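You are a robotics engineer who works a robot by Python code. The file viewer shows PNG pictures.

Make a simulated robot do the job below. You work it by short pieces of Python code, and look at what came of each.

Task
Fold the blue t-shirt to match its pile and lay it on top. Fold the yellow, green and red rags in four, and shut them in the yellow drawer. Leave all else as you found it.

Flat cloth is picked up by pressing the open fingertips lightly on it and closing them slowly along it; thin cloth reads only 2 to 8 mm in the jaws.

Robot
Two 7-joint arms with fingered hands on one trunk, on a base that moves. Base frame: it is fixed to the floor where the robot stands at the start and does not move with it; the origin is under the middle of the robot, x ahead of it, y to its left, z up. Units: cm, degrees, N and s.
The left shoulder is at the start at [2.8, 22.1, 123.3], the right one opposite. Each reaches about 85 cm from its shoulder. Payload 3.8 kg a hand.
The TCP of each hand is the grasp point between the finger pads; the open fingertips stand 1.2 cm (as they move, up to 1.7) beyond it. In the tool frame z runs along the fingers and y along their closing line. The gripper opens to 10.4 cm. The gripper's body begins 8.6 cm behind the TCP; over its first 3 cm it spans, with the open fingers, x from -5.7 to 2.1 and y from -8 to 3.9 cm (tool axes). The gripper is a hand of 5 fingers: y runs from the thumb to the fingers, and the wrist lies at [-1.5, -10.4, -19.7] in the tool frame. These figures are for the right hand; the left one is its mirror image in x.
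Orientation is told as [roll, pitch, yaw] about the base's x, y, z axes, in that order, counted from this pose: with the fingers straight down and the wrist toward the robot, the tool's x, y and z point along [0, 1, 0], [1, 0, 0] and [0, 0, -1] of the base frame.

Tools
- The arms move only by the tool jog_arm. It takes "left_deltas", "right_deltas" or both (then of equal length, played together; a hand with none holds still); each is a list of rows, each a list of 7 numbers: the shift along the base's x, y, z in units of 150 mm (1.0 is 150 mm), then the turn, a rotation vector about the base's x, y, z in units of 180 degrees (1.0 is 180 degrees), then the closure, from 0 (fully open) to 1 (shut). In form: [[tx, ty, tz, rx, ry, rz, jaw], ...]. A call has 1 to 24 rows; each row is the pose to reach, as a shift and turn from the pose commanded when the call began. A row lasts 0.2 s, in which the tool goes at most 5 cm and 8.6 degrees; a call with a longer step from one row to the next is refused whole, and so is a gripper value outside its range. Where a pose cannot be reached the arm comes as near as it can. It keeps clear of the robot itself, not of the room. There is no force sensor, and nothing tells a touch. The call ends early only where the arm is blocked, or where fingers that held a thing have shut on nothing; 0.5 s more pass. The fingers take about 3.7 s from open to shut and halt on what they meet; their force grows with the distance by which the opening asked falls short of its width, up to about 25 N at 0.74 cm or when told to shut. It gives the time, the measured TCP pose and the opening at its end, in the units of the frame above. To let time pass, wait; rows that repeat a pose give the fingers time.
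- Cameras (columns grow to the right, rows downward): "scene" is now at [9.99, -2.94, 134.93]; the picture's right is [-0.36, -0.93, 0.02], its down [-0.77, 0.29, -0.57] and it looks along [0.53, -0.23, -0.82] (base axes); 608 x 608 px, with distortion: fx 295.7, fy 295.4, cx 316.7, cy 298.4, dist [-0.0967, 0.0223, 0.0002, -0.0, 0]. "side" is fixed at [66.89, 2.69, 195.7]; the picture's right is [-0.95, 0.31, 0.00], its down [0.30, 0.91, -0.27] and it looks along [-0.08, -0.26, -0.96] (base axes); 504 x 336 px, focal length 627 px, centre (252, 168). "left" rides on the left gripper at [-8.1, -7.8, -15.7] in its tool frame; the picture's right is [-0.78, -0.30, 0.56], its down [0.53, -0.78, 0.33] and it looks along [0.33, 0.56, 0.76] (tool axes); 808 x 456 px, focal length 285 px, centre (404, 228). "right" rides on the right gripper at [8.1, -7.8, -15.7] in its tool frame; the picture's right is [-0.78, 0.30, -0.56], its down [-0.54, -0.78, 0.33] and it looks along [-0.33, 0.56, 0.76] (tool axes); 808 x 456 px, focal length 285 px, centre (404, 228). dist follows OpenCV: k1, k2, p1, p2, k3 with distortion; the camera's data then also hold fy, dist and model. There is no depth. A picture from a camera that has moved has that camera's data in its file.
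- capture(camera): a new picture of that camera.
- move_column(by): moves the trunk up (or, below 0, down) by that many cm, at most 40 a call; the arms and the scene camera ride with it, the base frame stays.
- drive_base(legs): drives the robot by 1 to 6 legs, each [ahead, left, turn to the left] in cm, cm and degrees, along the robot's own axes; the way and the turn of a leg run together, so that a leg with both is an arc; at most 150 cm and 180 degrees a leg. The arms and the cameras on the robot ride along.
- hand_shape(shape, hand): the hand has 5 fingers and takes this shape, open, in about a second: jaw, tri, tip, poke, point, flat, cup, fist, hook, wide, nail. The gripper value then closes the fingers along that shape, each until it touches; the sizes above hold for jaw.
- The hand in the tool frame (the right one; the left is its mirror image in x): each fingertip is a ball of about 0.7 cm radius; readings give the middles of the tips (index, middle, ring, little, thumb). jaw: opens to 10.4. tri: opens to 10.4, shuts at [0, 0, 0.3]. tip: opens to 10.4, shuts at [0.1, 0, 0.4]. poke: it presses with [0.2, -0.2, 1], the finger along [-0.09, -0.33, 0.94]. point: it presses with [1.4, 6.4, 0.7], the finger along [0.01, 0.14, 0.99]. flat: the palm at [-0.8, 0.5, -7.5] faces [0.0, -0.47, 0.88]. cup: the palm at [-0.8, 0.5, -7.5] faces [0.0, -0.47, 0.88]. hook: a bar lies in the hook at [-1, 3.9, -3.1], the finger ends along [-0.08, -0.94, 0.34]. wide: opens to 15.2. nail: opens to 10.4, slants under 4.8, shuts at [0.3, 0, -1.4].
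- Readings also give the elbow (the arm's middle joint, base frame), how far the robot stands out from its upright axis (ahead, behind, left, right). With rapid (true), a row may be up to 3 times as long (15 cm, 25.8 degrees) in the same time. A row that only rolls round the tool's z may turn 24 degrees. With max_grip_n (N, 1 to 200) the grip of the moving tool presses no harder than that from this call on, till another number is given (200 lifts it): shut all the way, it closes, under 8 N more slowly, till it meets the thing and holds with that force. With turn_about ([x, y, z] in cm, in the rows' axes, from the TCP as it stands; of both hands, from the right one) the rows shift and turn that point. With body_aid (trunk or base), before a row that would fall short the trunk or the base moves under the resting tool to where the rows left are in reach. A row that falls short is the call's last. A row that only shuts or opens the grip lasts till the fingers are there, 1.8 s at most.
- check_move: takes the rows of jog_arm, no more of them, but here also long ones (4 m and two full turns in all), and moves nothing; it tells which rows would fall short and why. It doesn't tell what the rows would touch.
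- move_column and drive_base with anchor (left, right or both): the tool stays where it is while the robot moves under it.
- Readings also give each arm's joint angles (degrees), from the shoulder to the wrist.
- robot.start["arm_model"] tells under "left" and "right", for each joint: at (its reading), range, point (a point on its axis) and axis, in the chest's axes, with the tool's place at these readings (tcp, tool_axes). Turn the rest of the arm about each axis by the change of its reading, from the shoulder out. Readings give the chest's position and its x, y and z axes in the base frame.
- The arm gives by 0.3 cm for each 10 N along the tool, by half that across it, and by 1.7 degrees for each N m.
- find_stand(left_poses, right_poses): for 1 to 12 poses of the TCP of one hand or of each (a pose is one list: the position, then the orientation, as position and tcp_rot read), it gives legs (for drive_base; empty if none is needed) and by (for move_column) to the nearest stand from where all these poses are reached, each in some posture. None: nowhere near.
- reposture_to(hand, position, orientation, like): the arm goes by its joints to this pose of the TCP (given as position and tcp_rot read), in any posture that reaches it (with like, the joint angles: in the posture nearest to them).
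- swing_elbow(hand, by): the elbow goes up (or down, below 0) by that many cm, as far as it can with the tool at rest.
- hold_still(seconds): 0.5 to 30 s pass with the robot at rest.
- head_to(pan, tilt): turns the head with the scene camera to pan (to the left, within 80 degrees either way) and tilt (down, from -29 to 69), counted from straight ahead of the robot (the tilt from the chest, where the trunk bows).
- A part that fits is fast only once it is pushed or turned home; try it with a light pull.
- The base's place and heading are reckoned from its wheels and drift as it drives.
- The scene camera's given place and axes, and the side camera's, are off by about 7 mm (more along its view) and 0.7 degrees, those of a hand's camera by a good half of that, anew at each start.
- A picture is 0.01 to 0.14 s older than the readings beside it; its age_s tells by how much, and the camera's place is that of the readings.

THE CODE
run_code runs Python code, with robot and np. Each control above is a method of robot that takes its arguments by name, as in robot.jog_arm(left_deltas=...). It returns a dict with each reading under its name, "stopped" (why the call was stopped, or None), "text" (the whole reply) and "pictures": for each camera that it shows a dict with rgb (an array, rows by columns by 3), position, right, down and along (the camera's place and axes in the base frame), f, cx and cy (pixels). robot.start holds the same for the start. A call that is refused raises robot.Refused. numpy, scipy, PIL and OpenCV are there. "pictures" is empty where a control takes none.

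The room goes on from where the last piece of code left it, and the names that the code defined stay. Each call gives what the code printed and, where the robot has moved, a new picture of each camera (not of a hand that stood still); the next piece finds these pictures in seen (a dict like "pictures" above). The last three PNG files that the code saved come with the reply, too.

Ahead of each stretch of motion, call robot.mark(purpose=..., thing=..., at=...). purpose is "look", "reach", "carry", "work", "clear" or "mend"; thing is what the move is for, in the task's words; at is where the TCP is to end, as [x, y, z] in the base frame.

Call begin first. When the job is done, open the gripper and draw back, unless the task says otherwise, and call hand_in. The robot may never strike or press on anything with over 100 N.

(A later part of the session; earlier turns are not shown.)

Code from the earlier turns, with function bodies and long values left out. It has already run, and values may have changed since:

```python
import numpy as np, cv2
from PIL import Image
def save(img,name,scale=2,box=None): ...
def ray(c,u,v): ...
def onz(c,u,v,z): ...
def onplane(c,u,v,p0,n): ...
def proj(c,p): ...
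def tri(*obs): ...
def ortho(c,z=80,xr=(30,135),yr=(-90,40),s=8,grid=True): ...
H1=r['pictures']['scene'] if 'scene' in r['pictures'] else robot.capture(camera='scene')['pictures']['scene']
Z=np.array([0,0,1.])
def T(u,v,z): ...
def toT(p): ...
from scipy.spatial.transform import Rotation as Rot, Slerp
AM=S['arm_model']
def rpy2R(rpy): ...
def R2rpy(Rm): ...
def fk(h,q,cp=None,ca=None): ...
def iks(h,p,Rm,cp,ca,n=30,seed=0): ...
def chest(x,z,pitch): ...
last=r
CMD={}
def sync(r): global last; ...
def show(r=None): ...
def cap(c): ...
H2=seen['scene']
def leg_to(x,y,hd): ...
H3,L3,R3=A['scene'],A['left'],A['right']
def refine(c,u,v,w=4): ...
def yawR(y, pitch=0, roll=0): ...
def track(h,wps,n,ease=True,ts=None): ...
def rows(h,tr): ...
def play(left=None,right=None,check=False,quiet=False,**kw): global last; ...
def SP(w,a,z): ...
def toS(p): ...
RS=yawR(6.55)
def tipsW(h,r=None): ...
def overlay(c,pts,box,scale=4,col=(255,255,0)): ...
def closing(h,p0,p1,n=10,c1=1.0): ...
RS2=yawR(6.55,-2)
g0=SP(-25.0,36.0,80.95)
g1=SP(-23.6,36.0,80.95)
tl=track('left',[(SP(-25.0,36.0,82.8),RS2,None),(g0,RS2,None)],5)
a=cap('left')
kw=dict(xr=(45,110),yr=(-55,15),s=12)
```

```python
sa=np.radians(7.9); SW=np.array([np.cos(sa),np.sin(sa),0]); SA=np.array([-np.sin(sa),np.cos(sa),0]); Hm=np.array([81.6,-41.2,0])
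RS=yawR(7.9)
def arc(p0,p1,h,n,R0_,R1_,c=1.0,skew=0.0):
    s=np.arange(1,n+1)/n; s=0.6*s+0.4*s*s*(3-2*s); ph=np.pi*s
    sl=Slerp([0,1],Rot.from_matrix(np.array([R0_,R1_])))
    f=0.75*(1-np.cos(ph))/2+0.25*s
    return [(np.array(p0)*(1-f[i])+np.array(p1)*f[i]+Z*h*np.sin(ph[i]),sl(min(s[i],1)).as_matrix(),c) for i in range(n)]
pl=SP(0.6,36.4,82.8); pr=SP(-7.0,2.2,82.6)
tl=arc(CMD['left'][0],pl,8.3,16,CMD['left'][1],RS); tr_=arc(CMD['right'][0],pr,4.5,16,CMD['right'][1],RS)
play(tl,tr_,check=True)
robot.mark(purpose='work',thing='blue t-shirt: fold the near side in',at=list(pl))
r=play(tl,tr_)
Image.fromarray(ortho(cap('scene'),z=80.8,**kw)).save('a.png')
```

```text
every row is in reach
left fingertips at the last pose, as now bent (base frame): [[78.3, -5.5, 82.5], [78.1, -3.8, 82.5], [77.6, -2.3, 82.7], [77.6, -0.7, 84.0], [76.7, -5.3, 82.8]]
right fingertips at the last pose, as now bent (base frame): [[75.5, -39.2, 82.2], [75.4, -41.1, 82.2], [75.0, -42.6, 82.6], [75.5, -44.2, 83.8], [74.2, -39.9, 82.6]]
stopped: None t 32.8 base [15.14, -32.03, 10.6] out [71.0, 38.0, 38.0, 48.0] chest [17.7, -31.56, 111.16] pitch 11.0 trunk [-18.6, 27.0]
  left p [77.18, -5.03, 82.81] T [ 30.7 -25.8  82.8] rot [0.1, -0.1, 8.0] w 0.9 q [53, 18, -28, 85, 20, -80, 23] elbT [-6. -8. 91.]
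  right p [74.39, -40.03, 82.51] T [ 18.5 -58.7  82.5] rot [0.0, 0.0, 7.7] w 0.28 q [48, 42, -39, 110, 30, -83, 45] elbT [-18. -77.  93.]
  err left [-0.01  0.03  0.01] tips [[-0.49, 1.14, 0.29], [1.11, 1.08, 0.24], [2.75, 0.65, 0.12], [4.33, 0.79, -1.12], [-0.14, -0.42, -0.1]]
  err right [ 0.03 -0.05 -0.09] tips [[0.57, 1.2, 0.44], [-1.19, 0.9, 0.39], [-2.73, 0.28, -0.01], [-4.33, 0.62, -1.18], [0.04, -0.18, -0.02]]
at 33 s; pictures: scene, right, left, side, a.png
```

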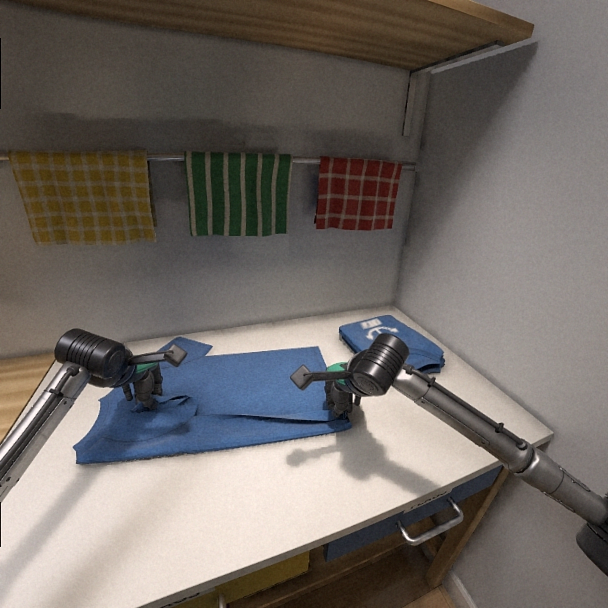

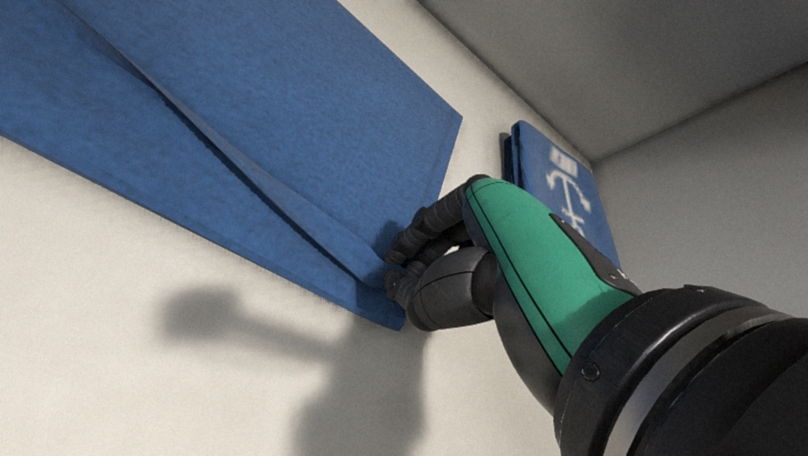

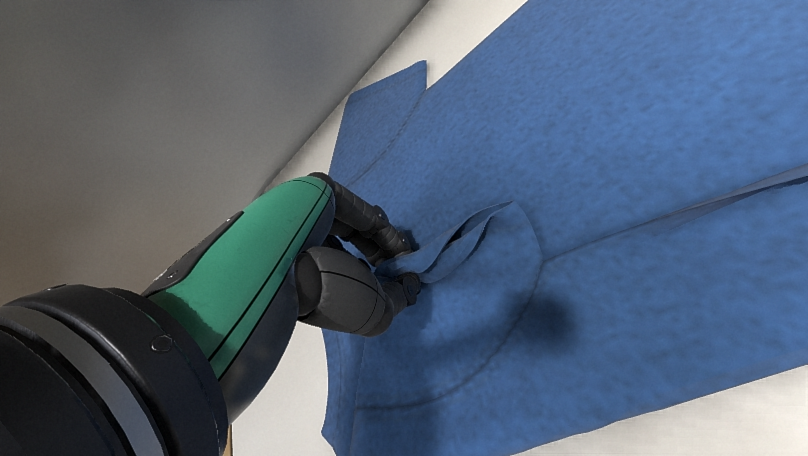

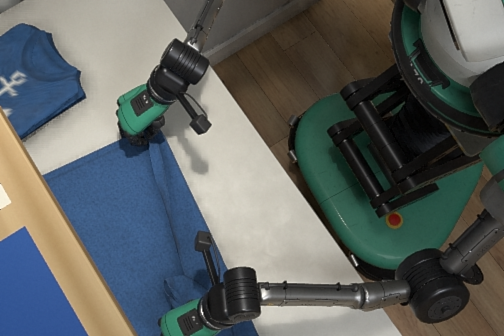

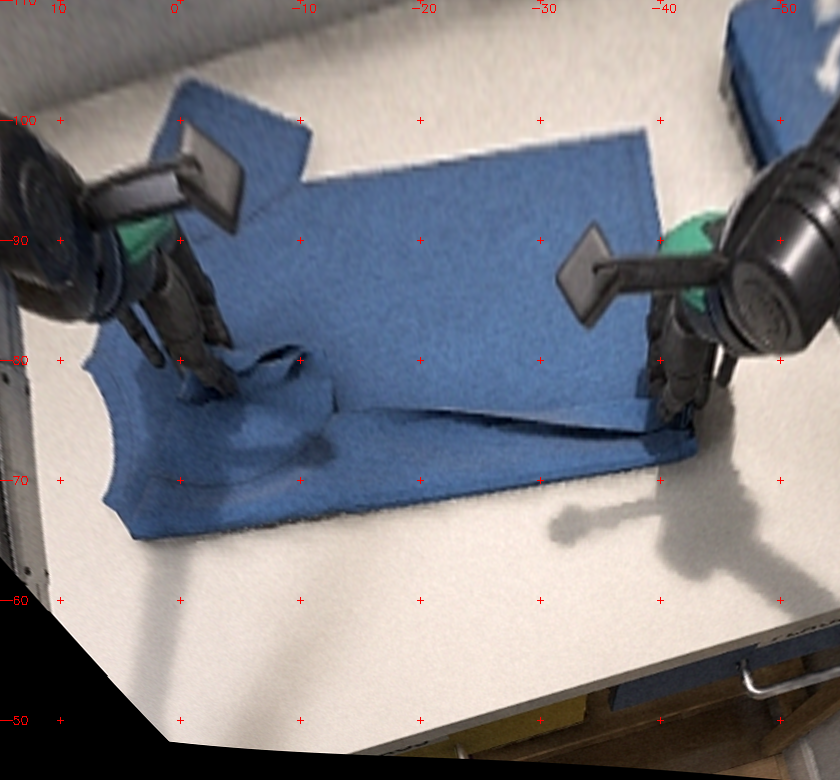

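```python
robot.mark(purpose='clear',thing='blue t-shirt: let the near side go',at=list(SP(7,36.4,88)))
tl=track('left',[(SP(0.7,36.4,82.8),RS,0.86),(SP(1.4,36.4,82.6),RS,0.72),(SP(6.0,36.4,82.5),RS,0.6),(SP(8,36.4,88),RS,0.55)],15,ts=[3,6,11,15],ease=False)
tr_=track('right',[(SP(-6.9,2.2,82.6),RS,0.88),(SP(-6.2,2.2,82.4),RS,0.74),(SP(-1.2,2.2,82.3),RS,0.62),(SP(1,2.2,88),RS,0.58)],15,ts=[3,6,11,15],ease=False)
r=play(tl,tr_)
Image.fromarray(ortho(cap('scene'),z=80.8,**kw)).save('a.png')
```

```text
stopped: None t 37.0 base [15.13, -32.03, 10.6] out [80.0, 38.0, 33.0, 44.0] chest [17.72, -31.56, 111.15] pitch 11.0 trunk [-18.6, 27.0]
  left p [84.54, -4.08, 87.99] T [ 38.1 -26.9  88. ] rot [0.2, -0.1, 7.9] w 4.62 q [71, 10, -28, 60, 21, -76, 16] elbT [ -1. -12.  98.]
  right p [82.29, -38.89, 87.97] T [ 26.4 -59.7  88. ] rot [0.1, 0.0, 7.7] w 4.28 q [63, 33, -40, 91, 33, -83, 36] elbT [-12. -74.  96.]
  err left [ 0.02 -0.03 -0.01] tips [[-0.48, 3.07, 0.43], [1.05, 2.99, 0.42], [2.82, 3.09, 0.15], [4.35, 3.19, -1.28], [-0.02, -3.09, 0.32]]
  err right [ 0.   -0.01 -0.03] tips [[0.52, 3.0, 0.38], [-1.08, 2.86, 0.44], [-2.89, 2.87, -0.01], [-4.27, 3.05, -1.2], [-0.02, -2.95, 0.31]]
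at 37 s; pictures: scene, right, left, side, a.png
```

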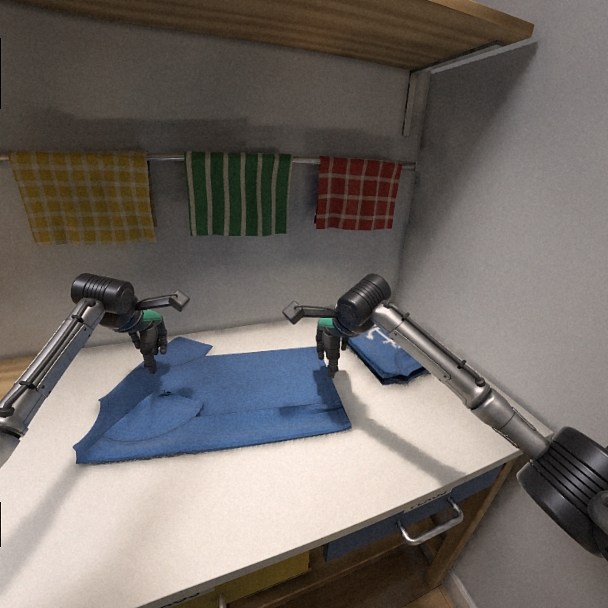

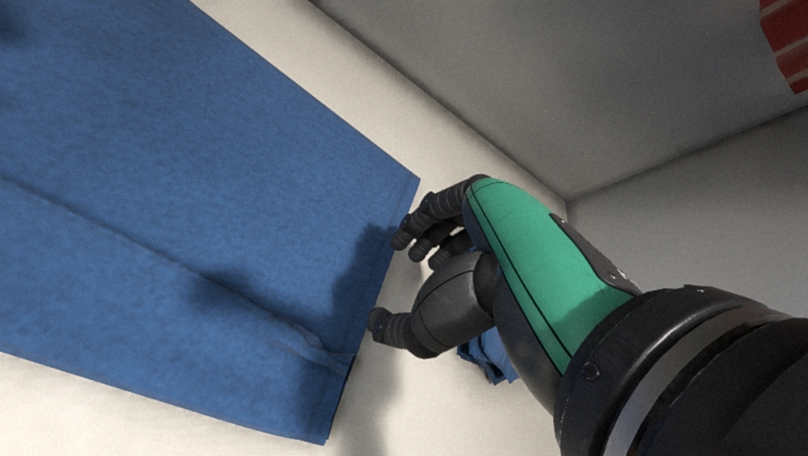

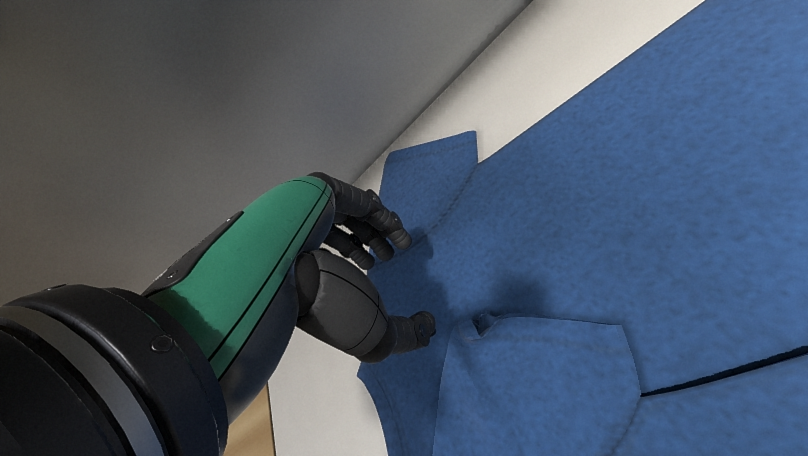

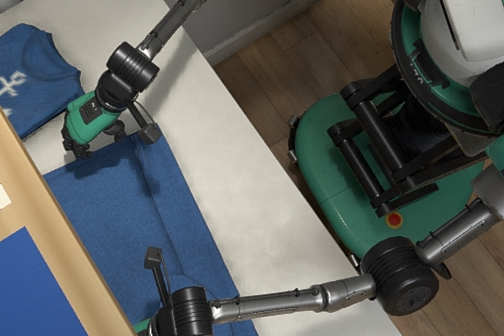

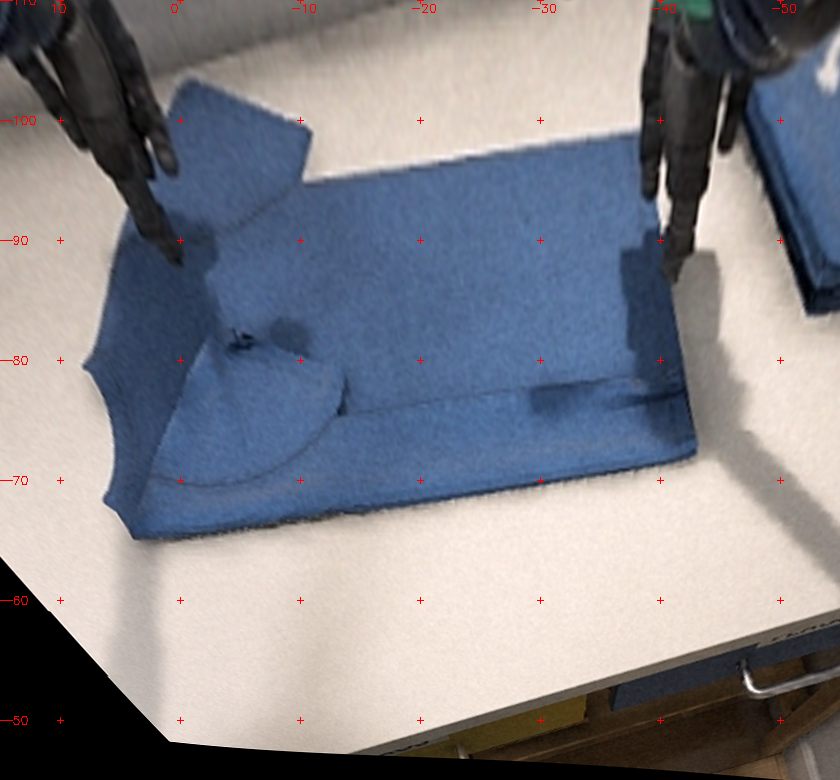

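```python
def chest_now(): return np.array(last['chest position'],float),np.array(last['chest axes'],float)
def jac(h,q,cp,ca):
    m=AM[h]; Rm=np.eye(3); t=np.zeros(3); pts=[];axs=[]
    for i in range(7):
        a=np.array(m['axis'][i]);a=a/np.linalg.norm(a); p=np.array(m['point'][i])
        pts.append(Rm@p+t);axs.append(Rm@a)
        Ri=Rot.from_rotvec(a*np.radians(q[i]-m['at'][i])).as_matrix()
        t=Rm@(p-Ri@p)+t; Rm=Rm@Ri
    tcp=Rm@np.array(m['tcp'])+t; ax=Rm@np.array(m['tool_axes']).T
    C=np.array(ca).T
    J=np.array([np.r_[C@np.cross(a,tcp-p),30*C@a] for a,p in zip(axs,pts)]).T
    return C@tcp+cp,C@ax,np.array(pts)@C.T+cp,J
def simq(h,q,tr,cp,ca):
    q=np.array(q,float); rg=np.array(AM[h]['range']); out=[]
    for p,Rm,_ in tr:
        for it in range(40):
            a,b,pts,J=jac(h,q,cp,ca); e=np.r_[p-a,30*Rot.from_matrix(Rm@b.T).as_rotvec()]
            n=np.linalg.norm(e)
            if n<0.02: break
            if n>1.5: e*=1.5/n
            dq=np.degrees(J.T@np.linalg.solve(J@J.T+0.5*np.eye(6),e))
            qn=q+dq; lock=(qn<rg[:,0]+2)|(qn>rg[:,1]-2)
            if lock.any():
                J2=J*(~lock); dq=np.degrees(J2.T@np.linalg.solve(J2@J2.T+0.5*np.eye(6),e))
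            q=np.clip(q+dq,rg[:,0]+2,rg[:,1]-2)
        out.append((q.copy(),pts[3],pts[5],n))
    return out
def rep(h,q,tr,cp,ca,k=4):
    o=simq(h,q,tr,cp,ca)
    for i in sorted(set(list(range(0,len(o),k))+[len(o)-1])):
        qq,e,w,n=o[i]; print('  ',h,i,qq.round().astype(int).tolist(),'elbT',toT(e).round(0),'wrT',toT(w).round(0),'res',round(n,1))
    return o[-1][0]
cp,ca=chest_now()
rep('left',[14,37,-21,138,16,-88,37],arc([55.11,-8.26,81.14],pl,8.3,16,RS,RS),cp,ca,8)
rep('right',[40,48,-39,122,27,-84,53],arc([68.5,-40.6,81.1],pr,4.5,16,RS,RS),cp,ca,8)
print('actual L [53, 18, -28, 85, 20, -80, 23]  R [48, 42, -39, 110, 30, -83, 45]')
def chest_at(base,by):
    # by: trunk offset from the start height
    x=np.interp(-by,[-15,0,12.3,20,30],[-3,-1.15,2.55,6,11]); pit=np.interp(-by,[-15,0,12.3,20,30],[0,3.5,11,17,25])
    Rz=Rot.from_euler('z',base[2],degrees=True)
    return Rz.apply([x,0,0])+[base[0],base[1],123.5+by],(Rz*Rot.from_euler('y',pit,degrees=True)).as_matrix().T
b2=list(T(-26.5,-38,0)[:2])+[14]; print(b2)
cp2,ca2=chest_at(b2,-20)
for h,ps in (('left',[SP(24.3,35.5,81),SP(-2,35.5,83)]),('right',[SP(15.3,2.4,81),SP(6,2.4,83)])):
    for p in ps:
        print(h,toT(p))
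        for q,e,m in sorted(iks(h,p,RS,cp2,ca2,n=8),key=lambda s:s[1][2]): print('  ',q.round(),toT(e).round(),round(m))
```

```text
left 0 [19, 35, -22, 137, 18, -93, 37] elbT [-20.   2.  86.] wrT [ -1. -20. 102.] res 0.0
   left 8 [48, 24, -24, 110, 24, -98, 28] elbT [-8. -4. 91.] wrT [ 12. -22. 110.] res 0.0
   left 15 [53, 19, -29, 85, 20, -80, 23] elbT [-6. -7. 91.] wrT [ 21. -23. 103.] res 0.0
   right 0 [40, 48, -39, 122, 29, -84, 51] elbT [-22. -79.  93.] wrT [  2. -58. 101.] res 0.0
   right 8 [49, 44, -37, 117, 33, -89, 47] elbT [-18. -78.  94.] wrT [  6. -58. 106.] res 0.0
   right 15 [48, 42, -40, 110, 30, -82, 45] elbT [-18. -77.  94.] wrT [  8. -59. 102.] res 0.0
actual L [53, 18, -28, 85, 20, -80, 23]  R [48, 42, -39, 110, 30, -83, 45]
[np.float64(25.447872559015764), np.float64(-32.37971030068806), 14]
left [ 54.08 -29.95  81.  ]
   [ 87.  -4. -14.  35.   8. -68.   6.] [ 12. -20.  95.] 19
   [ 88.  -3. -17.  35.  11. -68.   7.] [ 12. -20.  95.] 20
   [ 92.   5. -45.  35.  36. -64.  15.] [ 13. -17.  97.] 28
   [ 97.   8. -64.  35.  53. -60.  20.] [ 13. -16.  99.] 31
   [ 97.   8. -64.  35.  53. -60.  20.] [ 13. -16.  99.] 31
   [103.  10. -84.  35.  70. -56.  23.] [ 13. -15. 101.] 33
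left [ 28.03 -26.34  83.  ]
   [  44.   12.  -17.  124.   13. -109.   19.] [ -0. -11.  78.] 6
   [  46.   18.  -20.  124.   18. -107.   24.] [ 0. -9. 79.] 8
   [  50.   27.  -26.  124.   26. -104.   32.] [ 1. -5. 81.] 11
   [  54.   33.  -31.  124.   32. -101.   38.] [ 2. -2. 84.] 14
   [ 61.  41. -39. 124.  39. -96.  45.] [ 2.  1. 87.] 19
   [ 63.  43. -42. 124.  41. -94.  47.] [ 2.  2. 88.] 20
   [ 73.  50. -53. 124.  46. -89.  53.] [ 3.  4. 92.] 20
   [ 99.  56. -80. 124.  55. -77.  63.] [  3.   6. 100.] 20
right [ 40.61 -61.5   81.  ]
   [ 60.  21. -20.  92.  18. -92.  24.] [  3. -70.  84.] 23
   [ 60. -22.  20.  92. -26. -89. -14.] [  4. -51.  84.] 1
   [ 61.  23. -22.  92.  20. -91.  26.] [  3. -71.  85.] 24
   [ 61.  24. -24.  92.  22. -90.  27.] [  3. -72.  85.] 25
   [ 73.  39. -45.  92.  38. -83.  41.] [  3. -78.  91.] 32
   [ 79.  43. -54.  92.  43. -79.  45.] [  3. -79.  93.] 36
   [ 81.  44. -57.  92.  45. -78.  46.] [  3. -79.  94.] 37
right [ 31.4  -60.22  83.  ]
   [  46.  -19.    8.  115.  -22. -103.  -12.] [ -1. -52.  80.] 4
   [  53.   33.  -23.  115.   27. -101.   37.] [ -1. -76.  84.] 14
   [ 57.  39. -29. 115.  33. -98.  42.] [ -1. -78.  86.] 17
   [ 60.  44. -34. 115.  37. -95.  46.] [ -1. -80.  88.] 20
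   [ 71.  52. -48. 115.  44. -88.  54.] [ -1. -83.  93.] 27
   [ 83.  57. -62. 115.  50. -83.  59.] [ -1. -84.  96.] 29
   [ 91.  59. -71. 115.  52. -80.  62.] [ -1. -84.  98.] 29
   [ 91.  59. -71. 115.  52. -80.  62.] [ -1. -84.  98.] 29
at 37 s; pictures: none, as the robot has not moved
```

```python
robot.mark(purpose='reach',thing='blue t-shirt, far sleeve and hem corner',at=list(SP(24.3,35.5,83)))
lg=leg_to(*T(-26.5,-37,0)[:2],12.5); print(lg)
r=robot.drive_base(legs=[lg]); sync(r); show()
r=robot.move_column(by=-7.5,anchor='both'); sync(r); show()
```

```text
[9.965267313239721, -1.4113187084092889, 1.9000000000000004]
stopped: None t 38.8 base [25.27, -31.31, 12.8] out [80.0, 38.0, 33.0, 44.0] chest [27.39, -30.89, 111.16] pitch 10.9 trunk [-18.6, 27.0]
  left p [93.24, -1.08, 88.06] T [ 47.3 -26.3  88.1] rot [0.2, -0.2, 9.9] w 4.62 q [70, 10, -28, 60, 21, -76, 16] elbT [  8. -13.  98.]
  right p [92.24, -35.94, 88.03] T [ 36.8 -59.6  88. ] rot [0.1, -0.1, 9.8] w 4.28 q [63, 33, -40, 91, 33, -83, 36] elbT [ -1. -75.  96.]
stopped: None t 40.7 base [25.3, -31.3, 12.8] out [80.0, 38.0, 34.0, 45.0] chest [30.76, -30.14, 102.83] pitch 17.7 trunk [-11.1, 34.5]
  left p [93.33, -1.02, 88.07] T [ 47.4 -26.3  88.1] rot [0.2, -0.2, 9.9] w 4.62 q [80, 12, -26, 72, 22, -90, 18] elbT [ 11. -12.  91.]
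  right p [92.36, -35.9, 88.09] T [ 36.9 -59.6  88.1] rot [0.1, -0.1, 9.8] w 4.28 q [75, 33, -35, 98, 37, -97, 36] elbT [  3. -75.  90.]
at 41 s; pictures: scene, right, left, side
```

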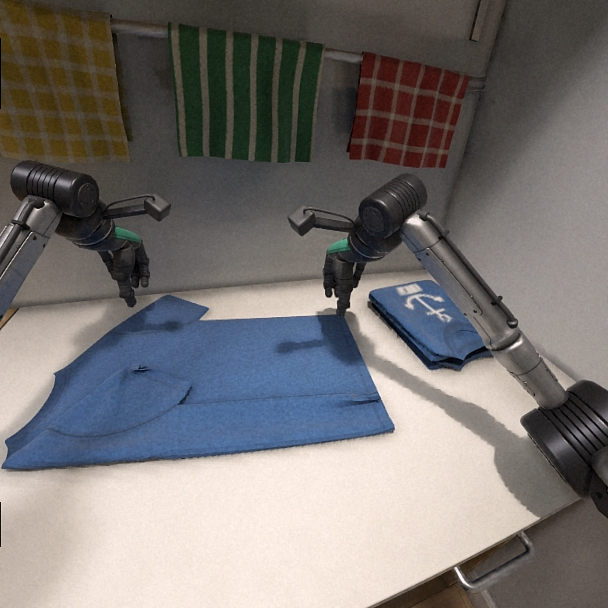

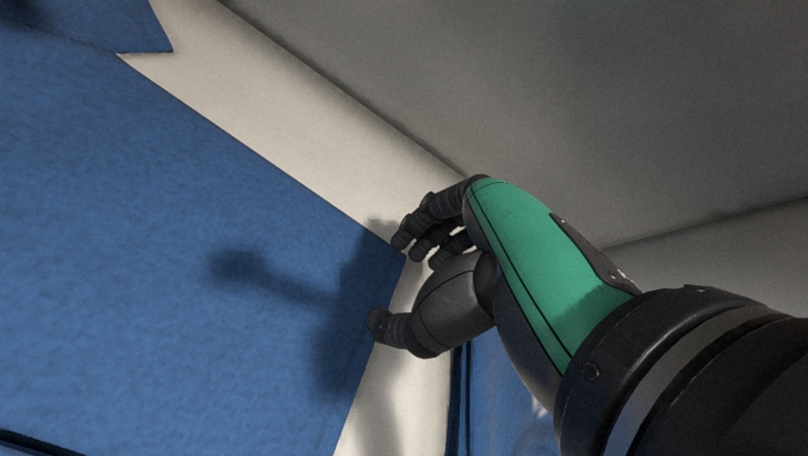

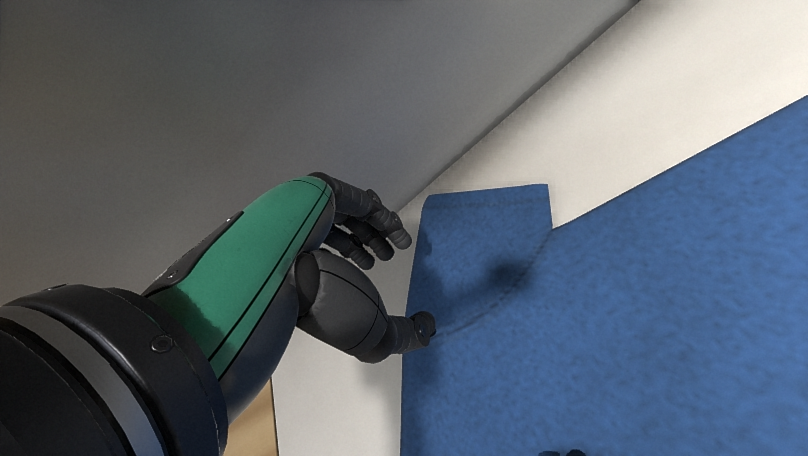

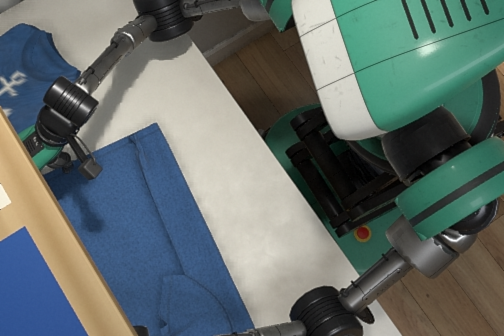

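```python
H5,L5,R5=seen['scene'],seen['left'],seen['right']
kw=dict(xr=(55,115),yr=(-55,15),s=12)
Image.fromarray(ortho(H5,z=80.2,**kw)).save('a.png')
Image.fromarray(np.hstack([ortho(L5,z=80.2,xr=(80,112),yr=(-25,10),s=16),ortho(R5,z=79.9,xr=(80,112),yr=(-50,-15),s=16)])).save('b.png')
# rag corners
for n,o in dict(gBL=[(H5,180,156),(H3,191,235),(H2,258,223),(H1,261,304)],gBR=[(H5,309,162),(H3,287,234),(H2,326,221),(H1,321,295)],
  yBR=[(H5,128,163),(H3,156,240),(H2,231,231),(H1,236.5,308.5)],rBL=[(H5,349,159),(H3,317,227),(H2,347,217),(H1,339.5,289.5)],rBR=[(H5,446,167),(H3,394,230),(H2,397,216),(H1,386.5,284.5)],
  gTL=[(H5,170,22),(H3,187,152),(H2,258,155),(H1,260,246)],gTR=[(H5,324,43),(H3,292,155),(H2,334,157),(H1,325,242)]).items():
    p,e=tri(*o); print(n,toT(p),e)
def swing(h,q,by,cp,ca):
    q=np.array(q,float); p,Rm,pts,J=jac(h,q,cp,ca); z0=pts[3][2]
    for i in range(400):
        a,b,pts,J=jac(h,q,cp,ca)
        if (pts[3][2]-z0-by)*np.sign(by)>=0: break
        nv=np.linalg.svd(J)[2][-1]
        if (jac(h,q+nv*0.2,cp,ca)[2][3][2]-pts[3][2])*by<0: nv=-nv
        q=simq(h,q+nv,[(p,Rm,0)],cp,ca)[0][0]
    return q
cp,ca=chest_now()
for h,g,pl_,hh in (('left',SP(24.3,35.5,81),SP(-1,35.5,83.3),8.5),('right',SP(15.3,2.4,81),SP(7,2.4,82.6),4.5)):
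    for by in (0,4,7):
        q=swing(h,last[h+'_joint angles'],by,cp,ca) if by else last[h+'_joint angles']
        print('by',by); rep(h,q,track(h,[(g,RS,None)],3)+arc(g,pl_,hh,8,RS,RS),cp,ca,2)
```

```text
gBL [ 52.31 -35.7  109.71] [0.25, 0.19, 0.19, 0.12]
gBR [ 52.83 -58.05 108.97] [0.09, 0.08, 0.05, 0.14]
yBR [ 52.58 -28.   108.76] [0.45, 0.25, 0.52, 0.65]
rBL [ 53.   -66.07 109.98] [0.22, 0.4, 0.14, 0.08]
rBR [ 52.86 -89.22 109.2 ] [0.37, 0.34, 0.43, 0.36]
gTL [ 53.37 -36.51 127.27] [0.07, 0.16, 0.12, 0.33]
gTR [ 52.53 -59.07 127.41] [0.18, 0.24, 0.26, 0.13]
by 0
   left 0 [82, 10, -27, 64, 22, -85, 16] elbT [ 12. -13.  91.] wrT [ 39. -25. 106.] res 0.0
   left 2 [90, 1, -28, 36, 21, -68, 12] elbT [ 13. -18.  95.] wrT [ 44. -27. 101.] res 0.0
   left 4 [86, 6, -28, 56, 22, -82, 15] elbT [ 12. -15.  93.] wrT [ 41. -27. 106.] res 0.0
   left 6 [76, 13, -25, 88, 23, -101, 21] elbT [ 10. -12.  89.] wrT [ 31. -25. 110.] res 0.0
   left 8 [63, 19, -23, 113, 25, -110, 27] elbT [ 6. -8. 84.] wrT [ 22. -24. 108.] res 0.0
   left 10 [51, 22, -23, 122, 23, -107, 29] elbT [ 2. -6. 80.] wrT [ 19. -24. 103.] res 0.0
by 4
   left 0 [90, 20, -49, 64, 40, -79, 27] elbT [12. -9. 95.] wrT [ 39. -25. 106.] res 0.0
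   left 2 [94, 7, -50, 36, 40, -65, 18] elbT [ 13. -16.  97.] wrT [ 44. -27. 101.] res 0.0
   left 4 [93, 15, -49, 56, 41, -77, 24] elbT [ 13. -12.  96.] wrT [ 41. -27. 106.] res 0.0
   left 6 [87, 28, -46, 88, 43, -92, 35] elbT [11. -5. 94.] wrT [ 31. -25. 110.] res 0.0
   left 8 [77, 38, -43, 113, 45, -98, 45] elbT [ 7. -0. 91.] wrT [ 22. -24. 108.] res 0.0
   left 10 [68, 44, -44, 122, 42, -94, 49] elbT [ 4.  2. 89.] wrT [ 19. -24. 103.] res 0.0
by 7
   left 0 [96, 24, -62, 64, 51, -74, 31] elbT [12. -7. 98.] wrT [ 39. -25. 106.] res 0.0
   left 2 [98, 9, -63, 36, 51, -62, 21] elbT [ 13. -15.  98.] wrT [ 44. -27. 101.] res 0.0
   left 4 [99, 19, -62, 56, 51, -73, 28] elbT [ 13. -10.  99.] wrT [ 41. -27. 106.] res 0.0
   left 6 [96, 33, -59, 88, 53, -86, 40] elbT [11. -3. 98.] wrT [ 31. -25. 110.] res 0.0
   left 8 [89, 46, -58, 113, 54, -90, 51] elbT [ 7.  2. 96.] wrT [ 22. -24. 108.] res 0.0
   left 10 [82, 51, -60, 122, 50, -86, 57] elbT [ 4.  5. 94.] wrT [ 19. -24. 103.] res 0.0
by 0
   right 0 [73, 33, -35, 96, 36, -93, 35] elbT [  3. -75.  89.] wrT [ 27. -60. 106.] res 0.0
   right 2 [70, 32, -37, 89, 33, -86, 34] elbT [  3. -75.  88.] wrT [ 30. -62. 101.] res 0.0
   right 4 [72, 33, -36, 92, 34, -90, 35] elbT [  3. -75.  89.] wrT [ 29. -61. 104.] res 0.0
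   right 6 [72, 35, -34, 100, 36, -95, 37] elbT [  2. -76.  89.] wrT [ 26. -61. 106.] res 0.0
   right 8 [67, 38, -33, 108, 37, -97, 40] elbT [  0. -78.  88.] wrT [ 23. -61. 105.] res 0.0
   right 10 [62, 40, -33, 111, 35, -95, 42] elbT [ -1. -78.  87.] wrT [ 22. -60. 102.] res 0.0
by 4
   right 0 [82, 41, -49, 96, 45, -87, 43] elbT [  3. -78.  93.] wrT [ 27. -60. 106.] res 0.0
   right 2 [79, 39, -51, 89, 42, -80, 41] elbT [  3. -78.  92.] wrT [ 30. -62. 101.] res 0.0
   right 4 [81, 40, -50, 92, 44, -84, 42] elbT [  3. -78.  93.] wrT [ 29. -61. 104.] res 0.0
   right 6 [81, 44, -48, 100, 46, -89, 45] elbT [  2. -79.  93.] wrT [ 26. -61. 106.] res 0.0
   right 8 [77, 48, -48, 108, 46, -90, 48] elbT [ -0. -81.  93.] wrT [ 23. -61. 105.] res 0.0
   right 10 [74, 50, -49, 111, 45, -87, 51] elbT [ -1. -81.  92.] wrT [ 22. -60. 102.] res 0.0
by 7
   right 0 [90, 45, -61, 96, 52, -82, 47] elbT [  2. -80.  96.] wrT [ 27. -60. 106.] res 0.0
   right 2 [87, 43, -63, 89, 48, -76, 46] elbT [  3. -79.  95.] wrT [ 30. -62. 101.] res 0.0
   right 4 [89, 44, -61, 92, 50, -79, 46] elbT [  3. -79.  96.] wrT [ 29. -61. 104.] res 0.0
   right 6 [90, 48, -60, 100, 52, -84, 49] elbT [  1. -81.  96.] wrT [ 26. -61. 106.] res 0.0
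   right 8 [87, 52, -60, 108, 52, -85, 53] elbT [ -0. -82.  96.] wrT [ 23. -61. 105.] res 0.0
   right 10 [84, 54, -61, 111, 50, -82, 55] elbT [ -1. -83.  95.] wrT [ 22. -60. 102.] res 0.0
at 41 s; pictures: a.png, b.png
```

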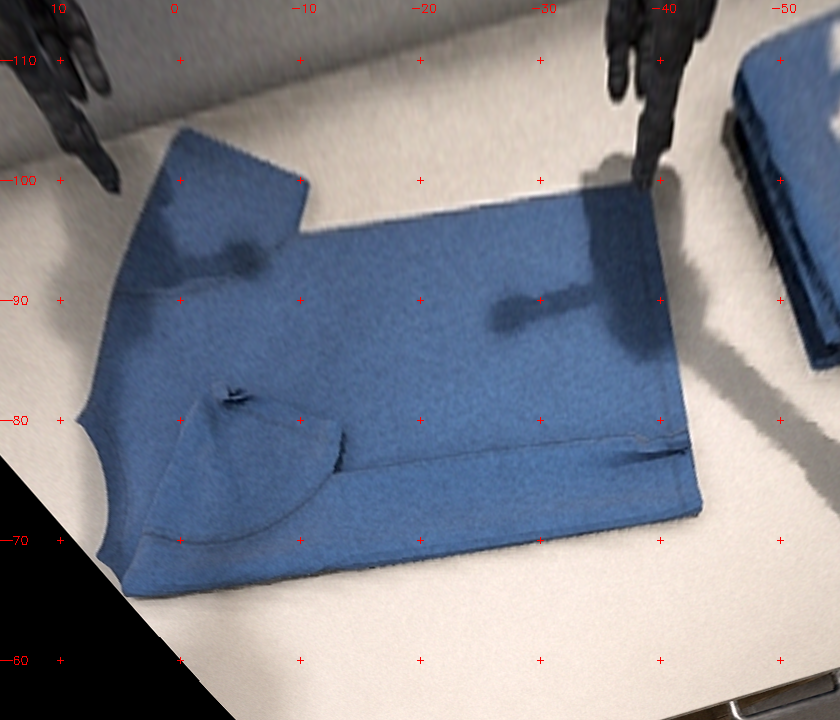

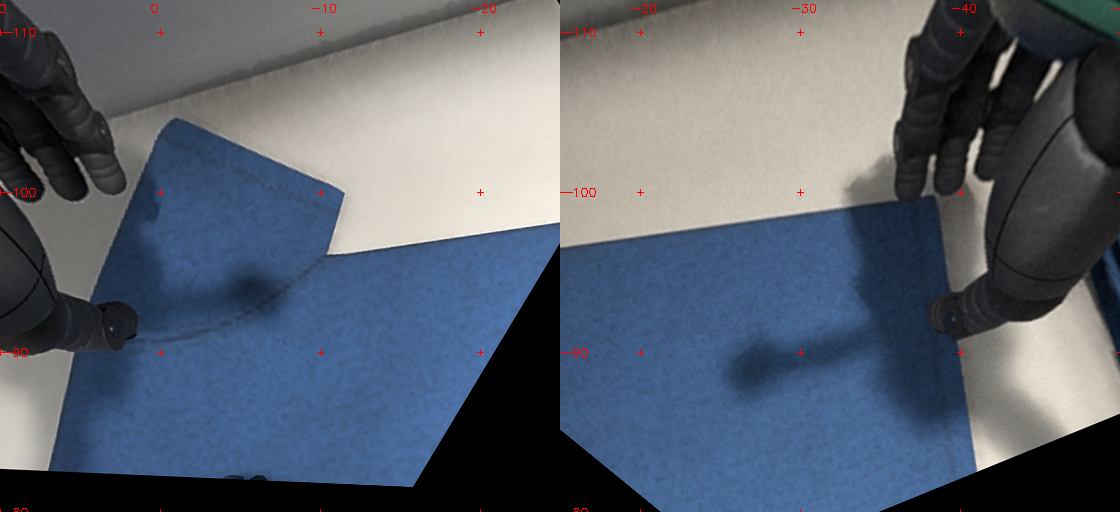

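```python
sa=np.radians(7.9); Hm=np.array([81.75,-41.2,0])
r=robot.swing_elbow(hand='left',by=5); sync(r)
r=robot.swing_elbow(hand='right',by=3); sync(r); show()
RS2=yawR(7.9,-1.5)
gl=SP(23.4,34.9,81.05); gr=SP(15.0,2.4,80.95)
tl=track('left',[(gl+[-0.6,0,2.5],RS2,0.56),(gl,RS2,None)],9); tr_=track('right',[(gr+[0,0,2.5],RS2,0.62),(gr,RS2,None)],9)
play(tl,tr_,check=True)
r=play(tl,tr_)
save(cap('left')['rgb'],'a.png',4,(320,150,560,380));save(cap('right')['rgb'],'b.png',4,(280,150,520,380))
```

```text
stopped: None t 42.7 base [25.3, -31.3, 12.8] out [80.0, 38.0, 40.0, 47.0] chest [30.79, -30.13, 102.7] pitch 17.8 trunk [-11.1, 34.5]
  left p [93.41, -1.07, 88.01] T [ 47.4 -26.4  88. ] rot [0.3, -0.2, 10.0] w 4.62 q [91, 25, -51, 72, 44, -82, 30] elbT [12. -7. 96.]
  right p [92.37, -35.88, 88.01] T [ 36.9 -59.6  88. ] rot [0.1, -0.1, 9.7] w 4.28 q [81, 39, -44, 99, 44, -93, 41] elbT [  3. -78.  93.]
every row is in reach
left fingertips at the last pose, as now bent (base frame): [[103.1, -3.6, 80.8], [102.9, -1.9, 80.8], [102.7, -0.2, 81.1], [102.6, 1.3, 82.4], [97.0, -3.8, 80.7]]
right fingertips at the last pose, as now bent (base frame): [[99.0, -35.8, 80.6], [99.2, -37.5, 80.6], [99.5, -39.2, 81.0], [99.8, -40.6, 82.2], [93.4, -37.2, 80.6]]
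stopped: None t 45.0 base [25.3, -31.3, 12.8] out [86.0, 38.0, 33.0, 46.0] chest [30.69, -30.17, 102.75] pitch 17.7 trunk [-11.1, 34.5]
  left p [100.04, -3.45, 81.33] T [ 53.2 -30.5  81.3] rot [-0.2, -1.3, 7.9] w 4.68 q [93, 11, -53, 45, 41, -66, 22] elbT [ 13. -14.  96.]
  right p [96.2, -36.81, 81.06] T [ 40.4 -61.5  81.1] rot [-0.3, -1.5, 8.0] w 3.92 q [75, 38, -46, 91, 38, -82, 40] elbT [  2. -77.  90.]
  err left [-0.09 -0.03  0.28] tips [[-0.48, 3.07, 0.43], [1.05, 2.99, 0.42], [2.82, 3.09, 0.15], [4.35, 3.19, -1.28], [0.0, -3.23, 0.29]]
  err right [-0.08 -0.05  0.11] tips [[0.6, 2.7, 0.43], [-1.07, 2.73, 0.4], [-2.8, 2.84, 0.01], [-4.26, 2.9, -1.25], [-0.08, -2.68, 0.3]]
at 45 s; pictures: scene, right, left, side, a.png, b.png
```

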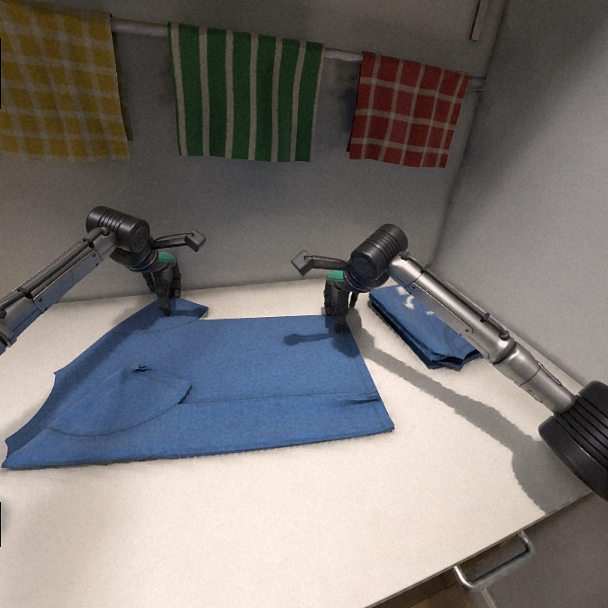

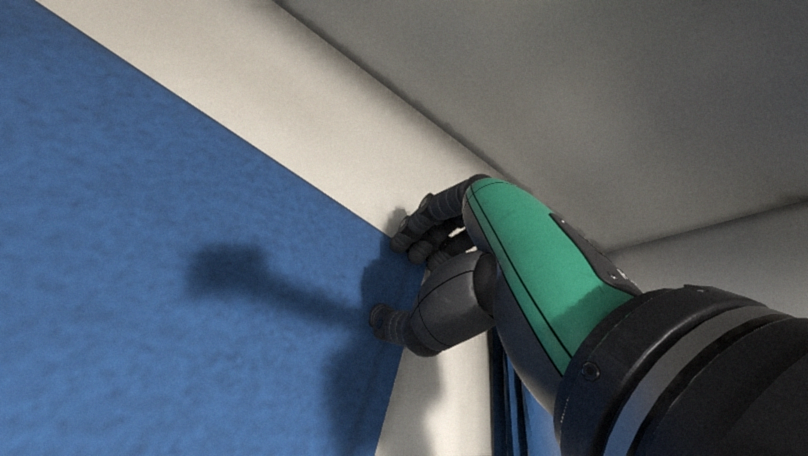

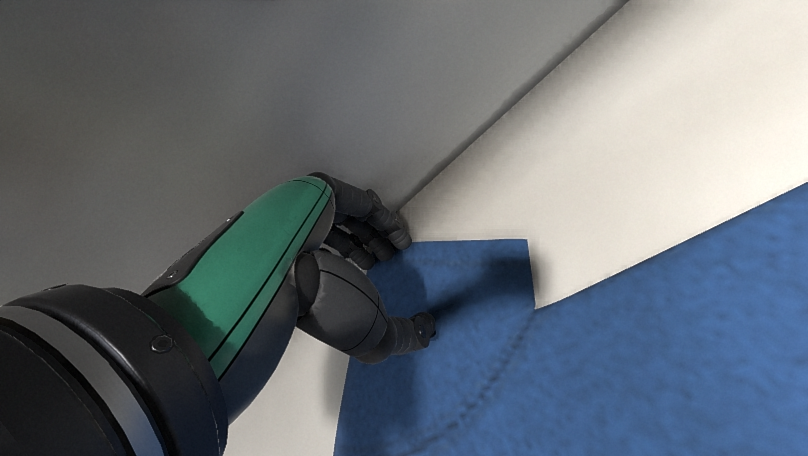

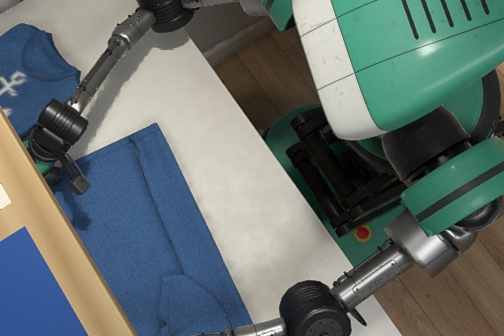

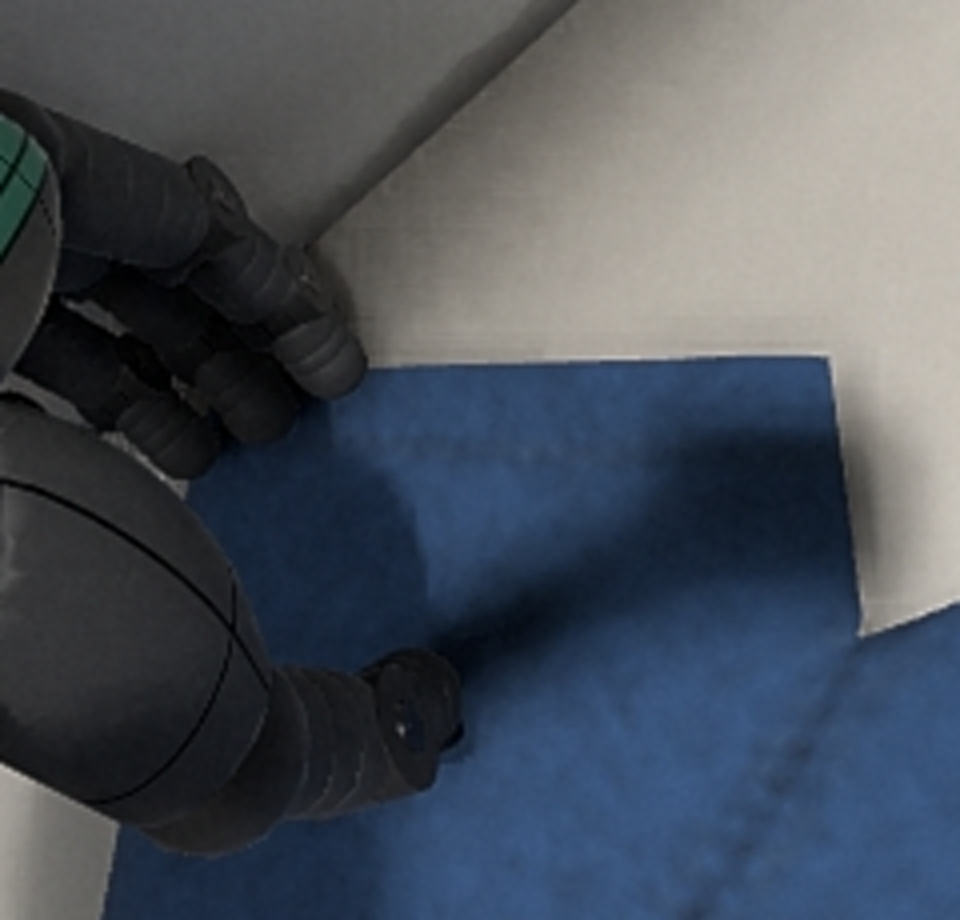

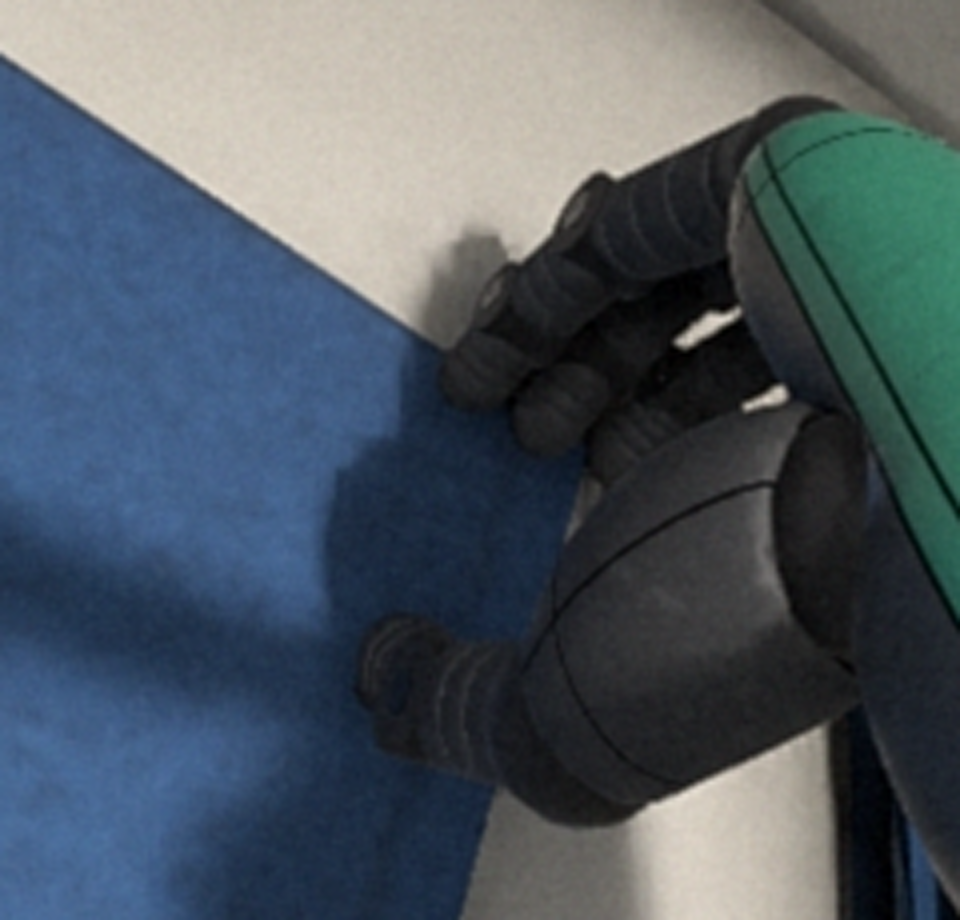

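```python
robot.mark(purpose='work',thing='blue t-shirt: pinch the far side',at=list(gl))
r=play(closing('left',SP(23.4,34.9,81.0),SP(21.4,34.9,80.95),11),closing('right',SP(15.0,2.4,80.8),SP(13.3,2.4,80.78),11),max_grip_n=14)
save(cap('left')['rgb'],'a.png',4,(320,150,560,380));save(cap('right')['rgb'],'b.png',4,(280,150,520,380))
Image.fromarray(ortho(cap('scene'),z=80.2,**kw)).save('c.png')
```

```text
stopped: None t 48.2 base [25.3, -31.3, 12.8] out [82.0, 38.0, 36.0, 47.0] chest [30.7, -30.16, 102.75] pitch 17.7 trunk [-11.1, 34.5]
  left p [98.15, -3.69, 81.28] T [ 51.3 -30.2  81.3] rot [-0.2, -1.7, 8.0] w 0.8 q [90, 16, -55, 56, 41, -69, 27] elbT [ 13. -11.  94.]
  right p [94.54, -37.04, 80.98] T [ 38.7 -61.3  81. ] rot [-0.2, -1.7, 8.0] w 0.62 q [73, 40, -45, 96, 38, -83, 42] elbT [  1. -78.  90.]
  err left [-0.   -0.    0.33] tips [[-0.59, 1.11, 0.43], [1.13, 0.95, 0.3], [2.72, 0.57, 0.09], [4.21, 0.78, -1.19], [-0.2, -0.42, -0.02]]
  err right [-0.05 -0.05  0.2 ] tips [[0.74, 1.05, 0.42], [-1.01, 0.89, 0.23], [-2.84, 0.58, 0.1], [-4.33, 0.86, -1.16], [0.21, -0.46, 0.03]]
at 48 s; pictures: scene, right, left, side, a.png, b.png, c.png
```

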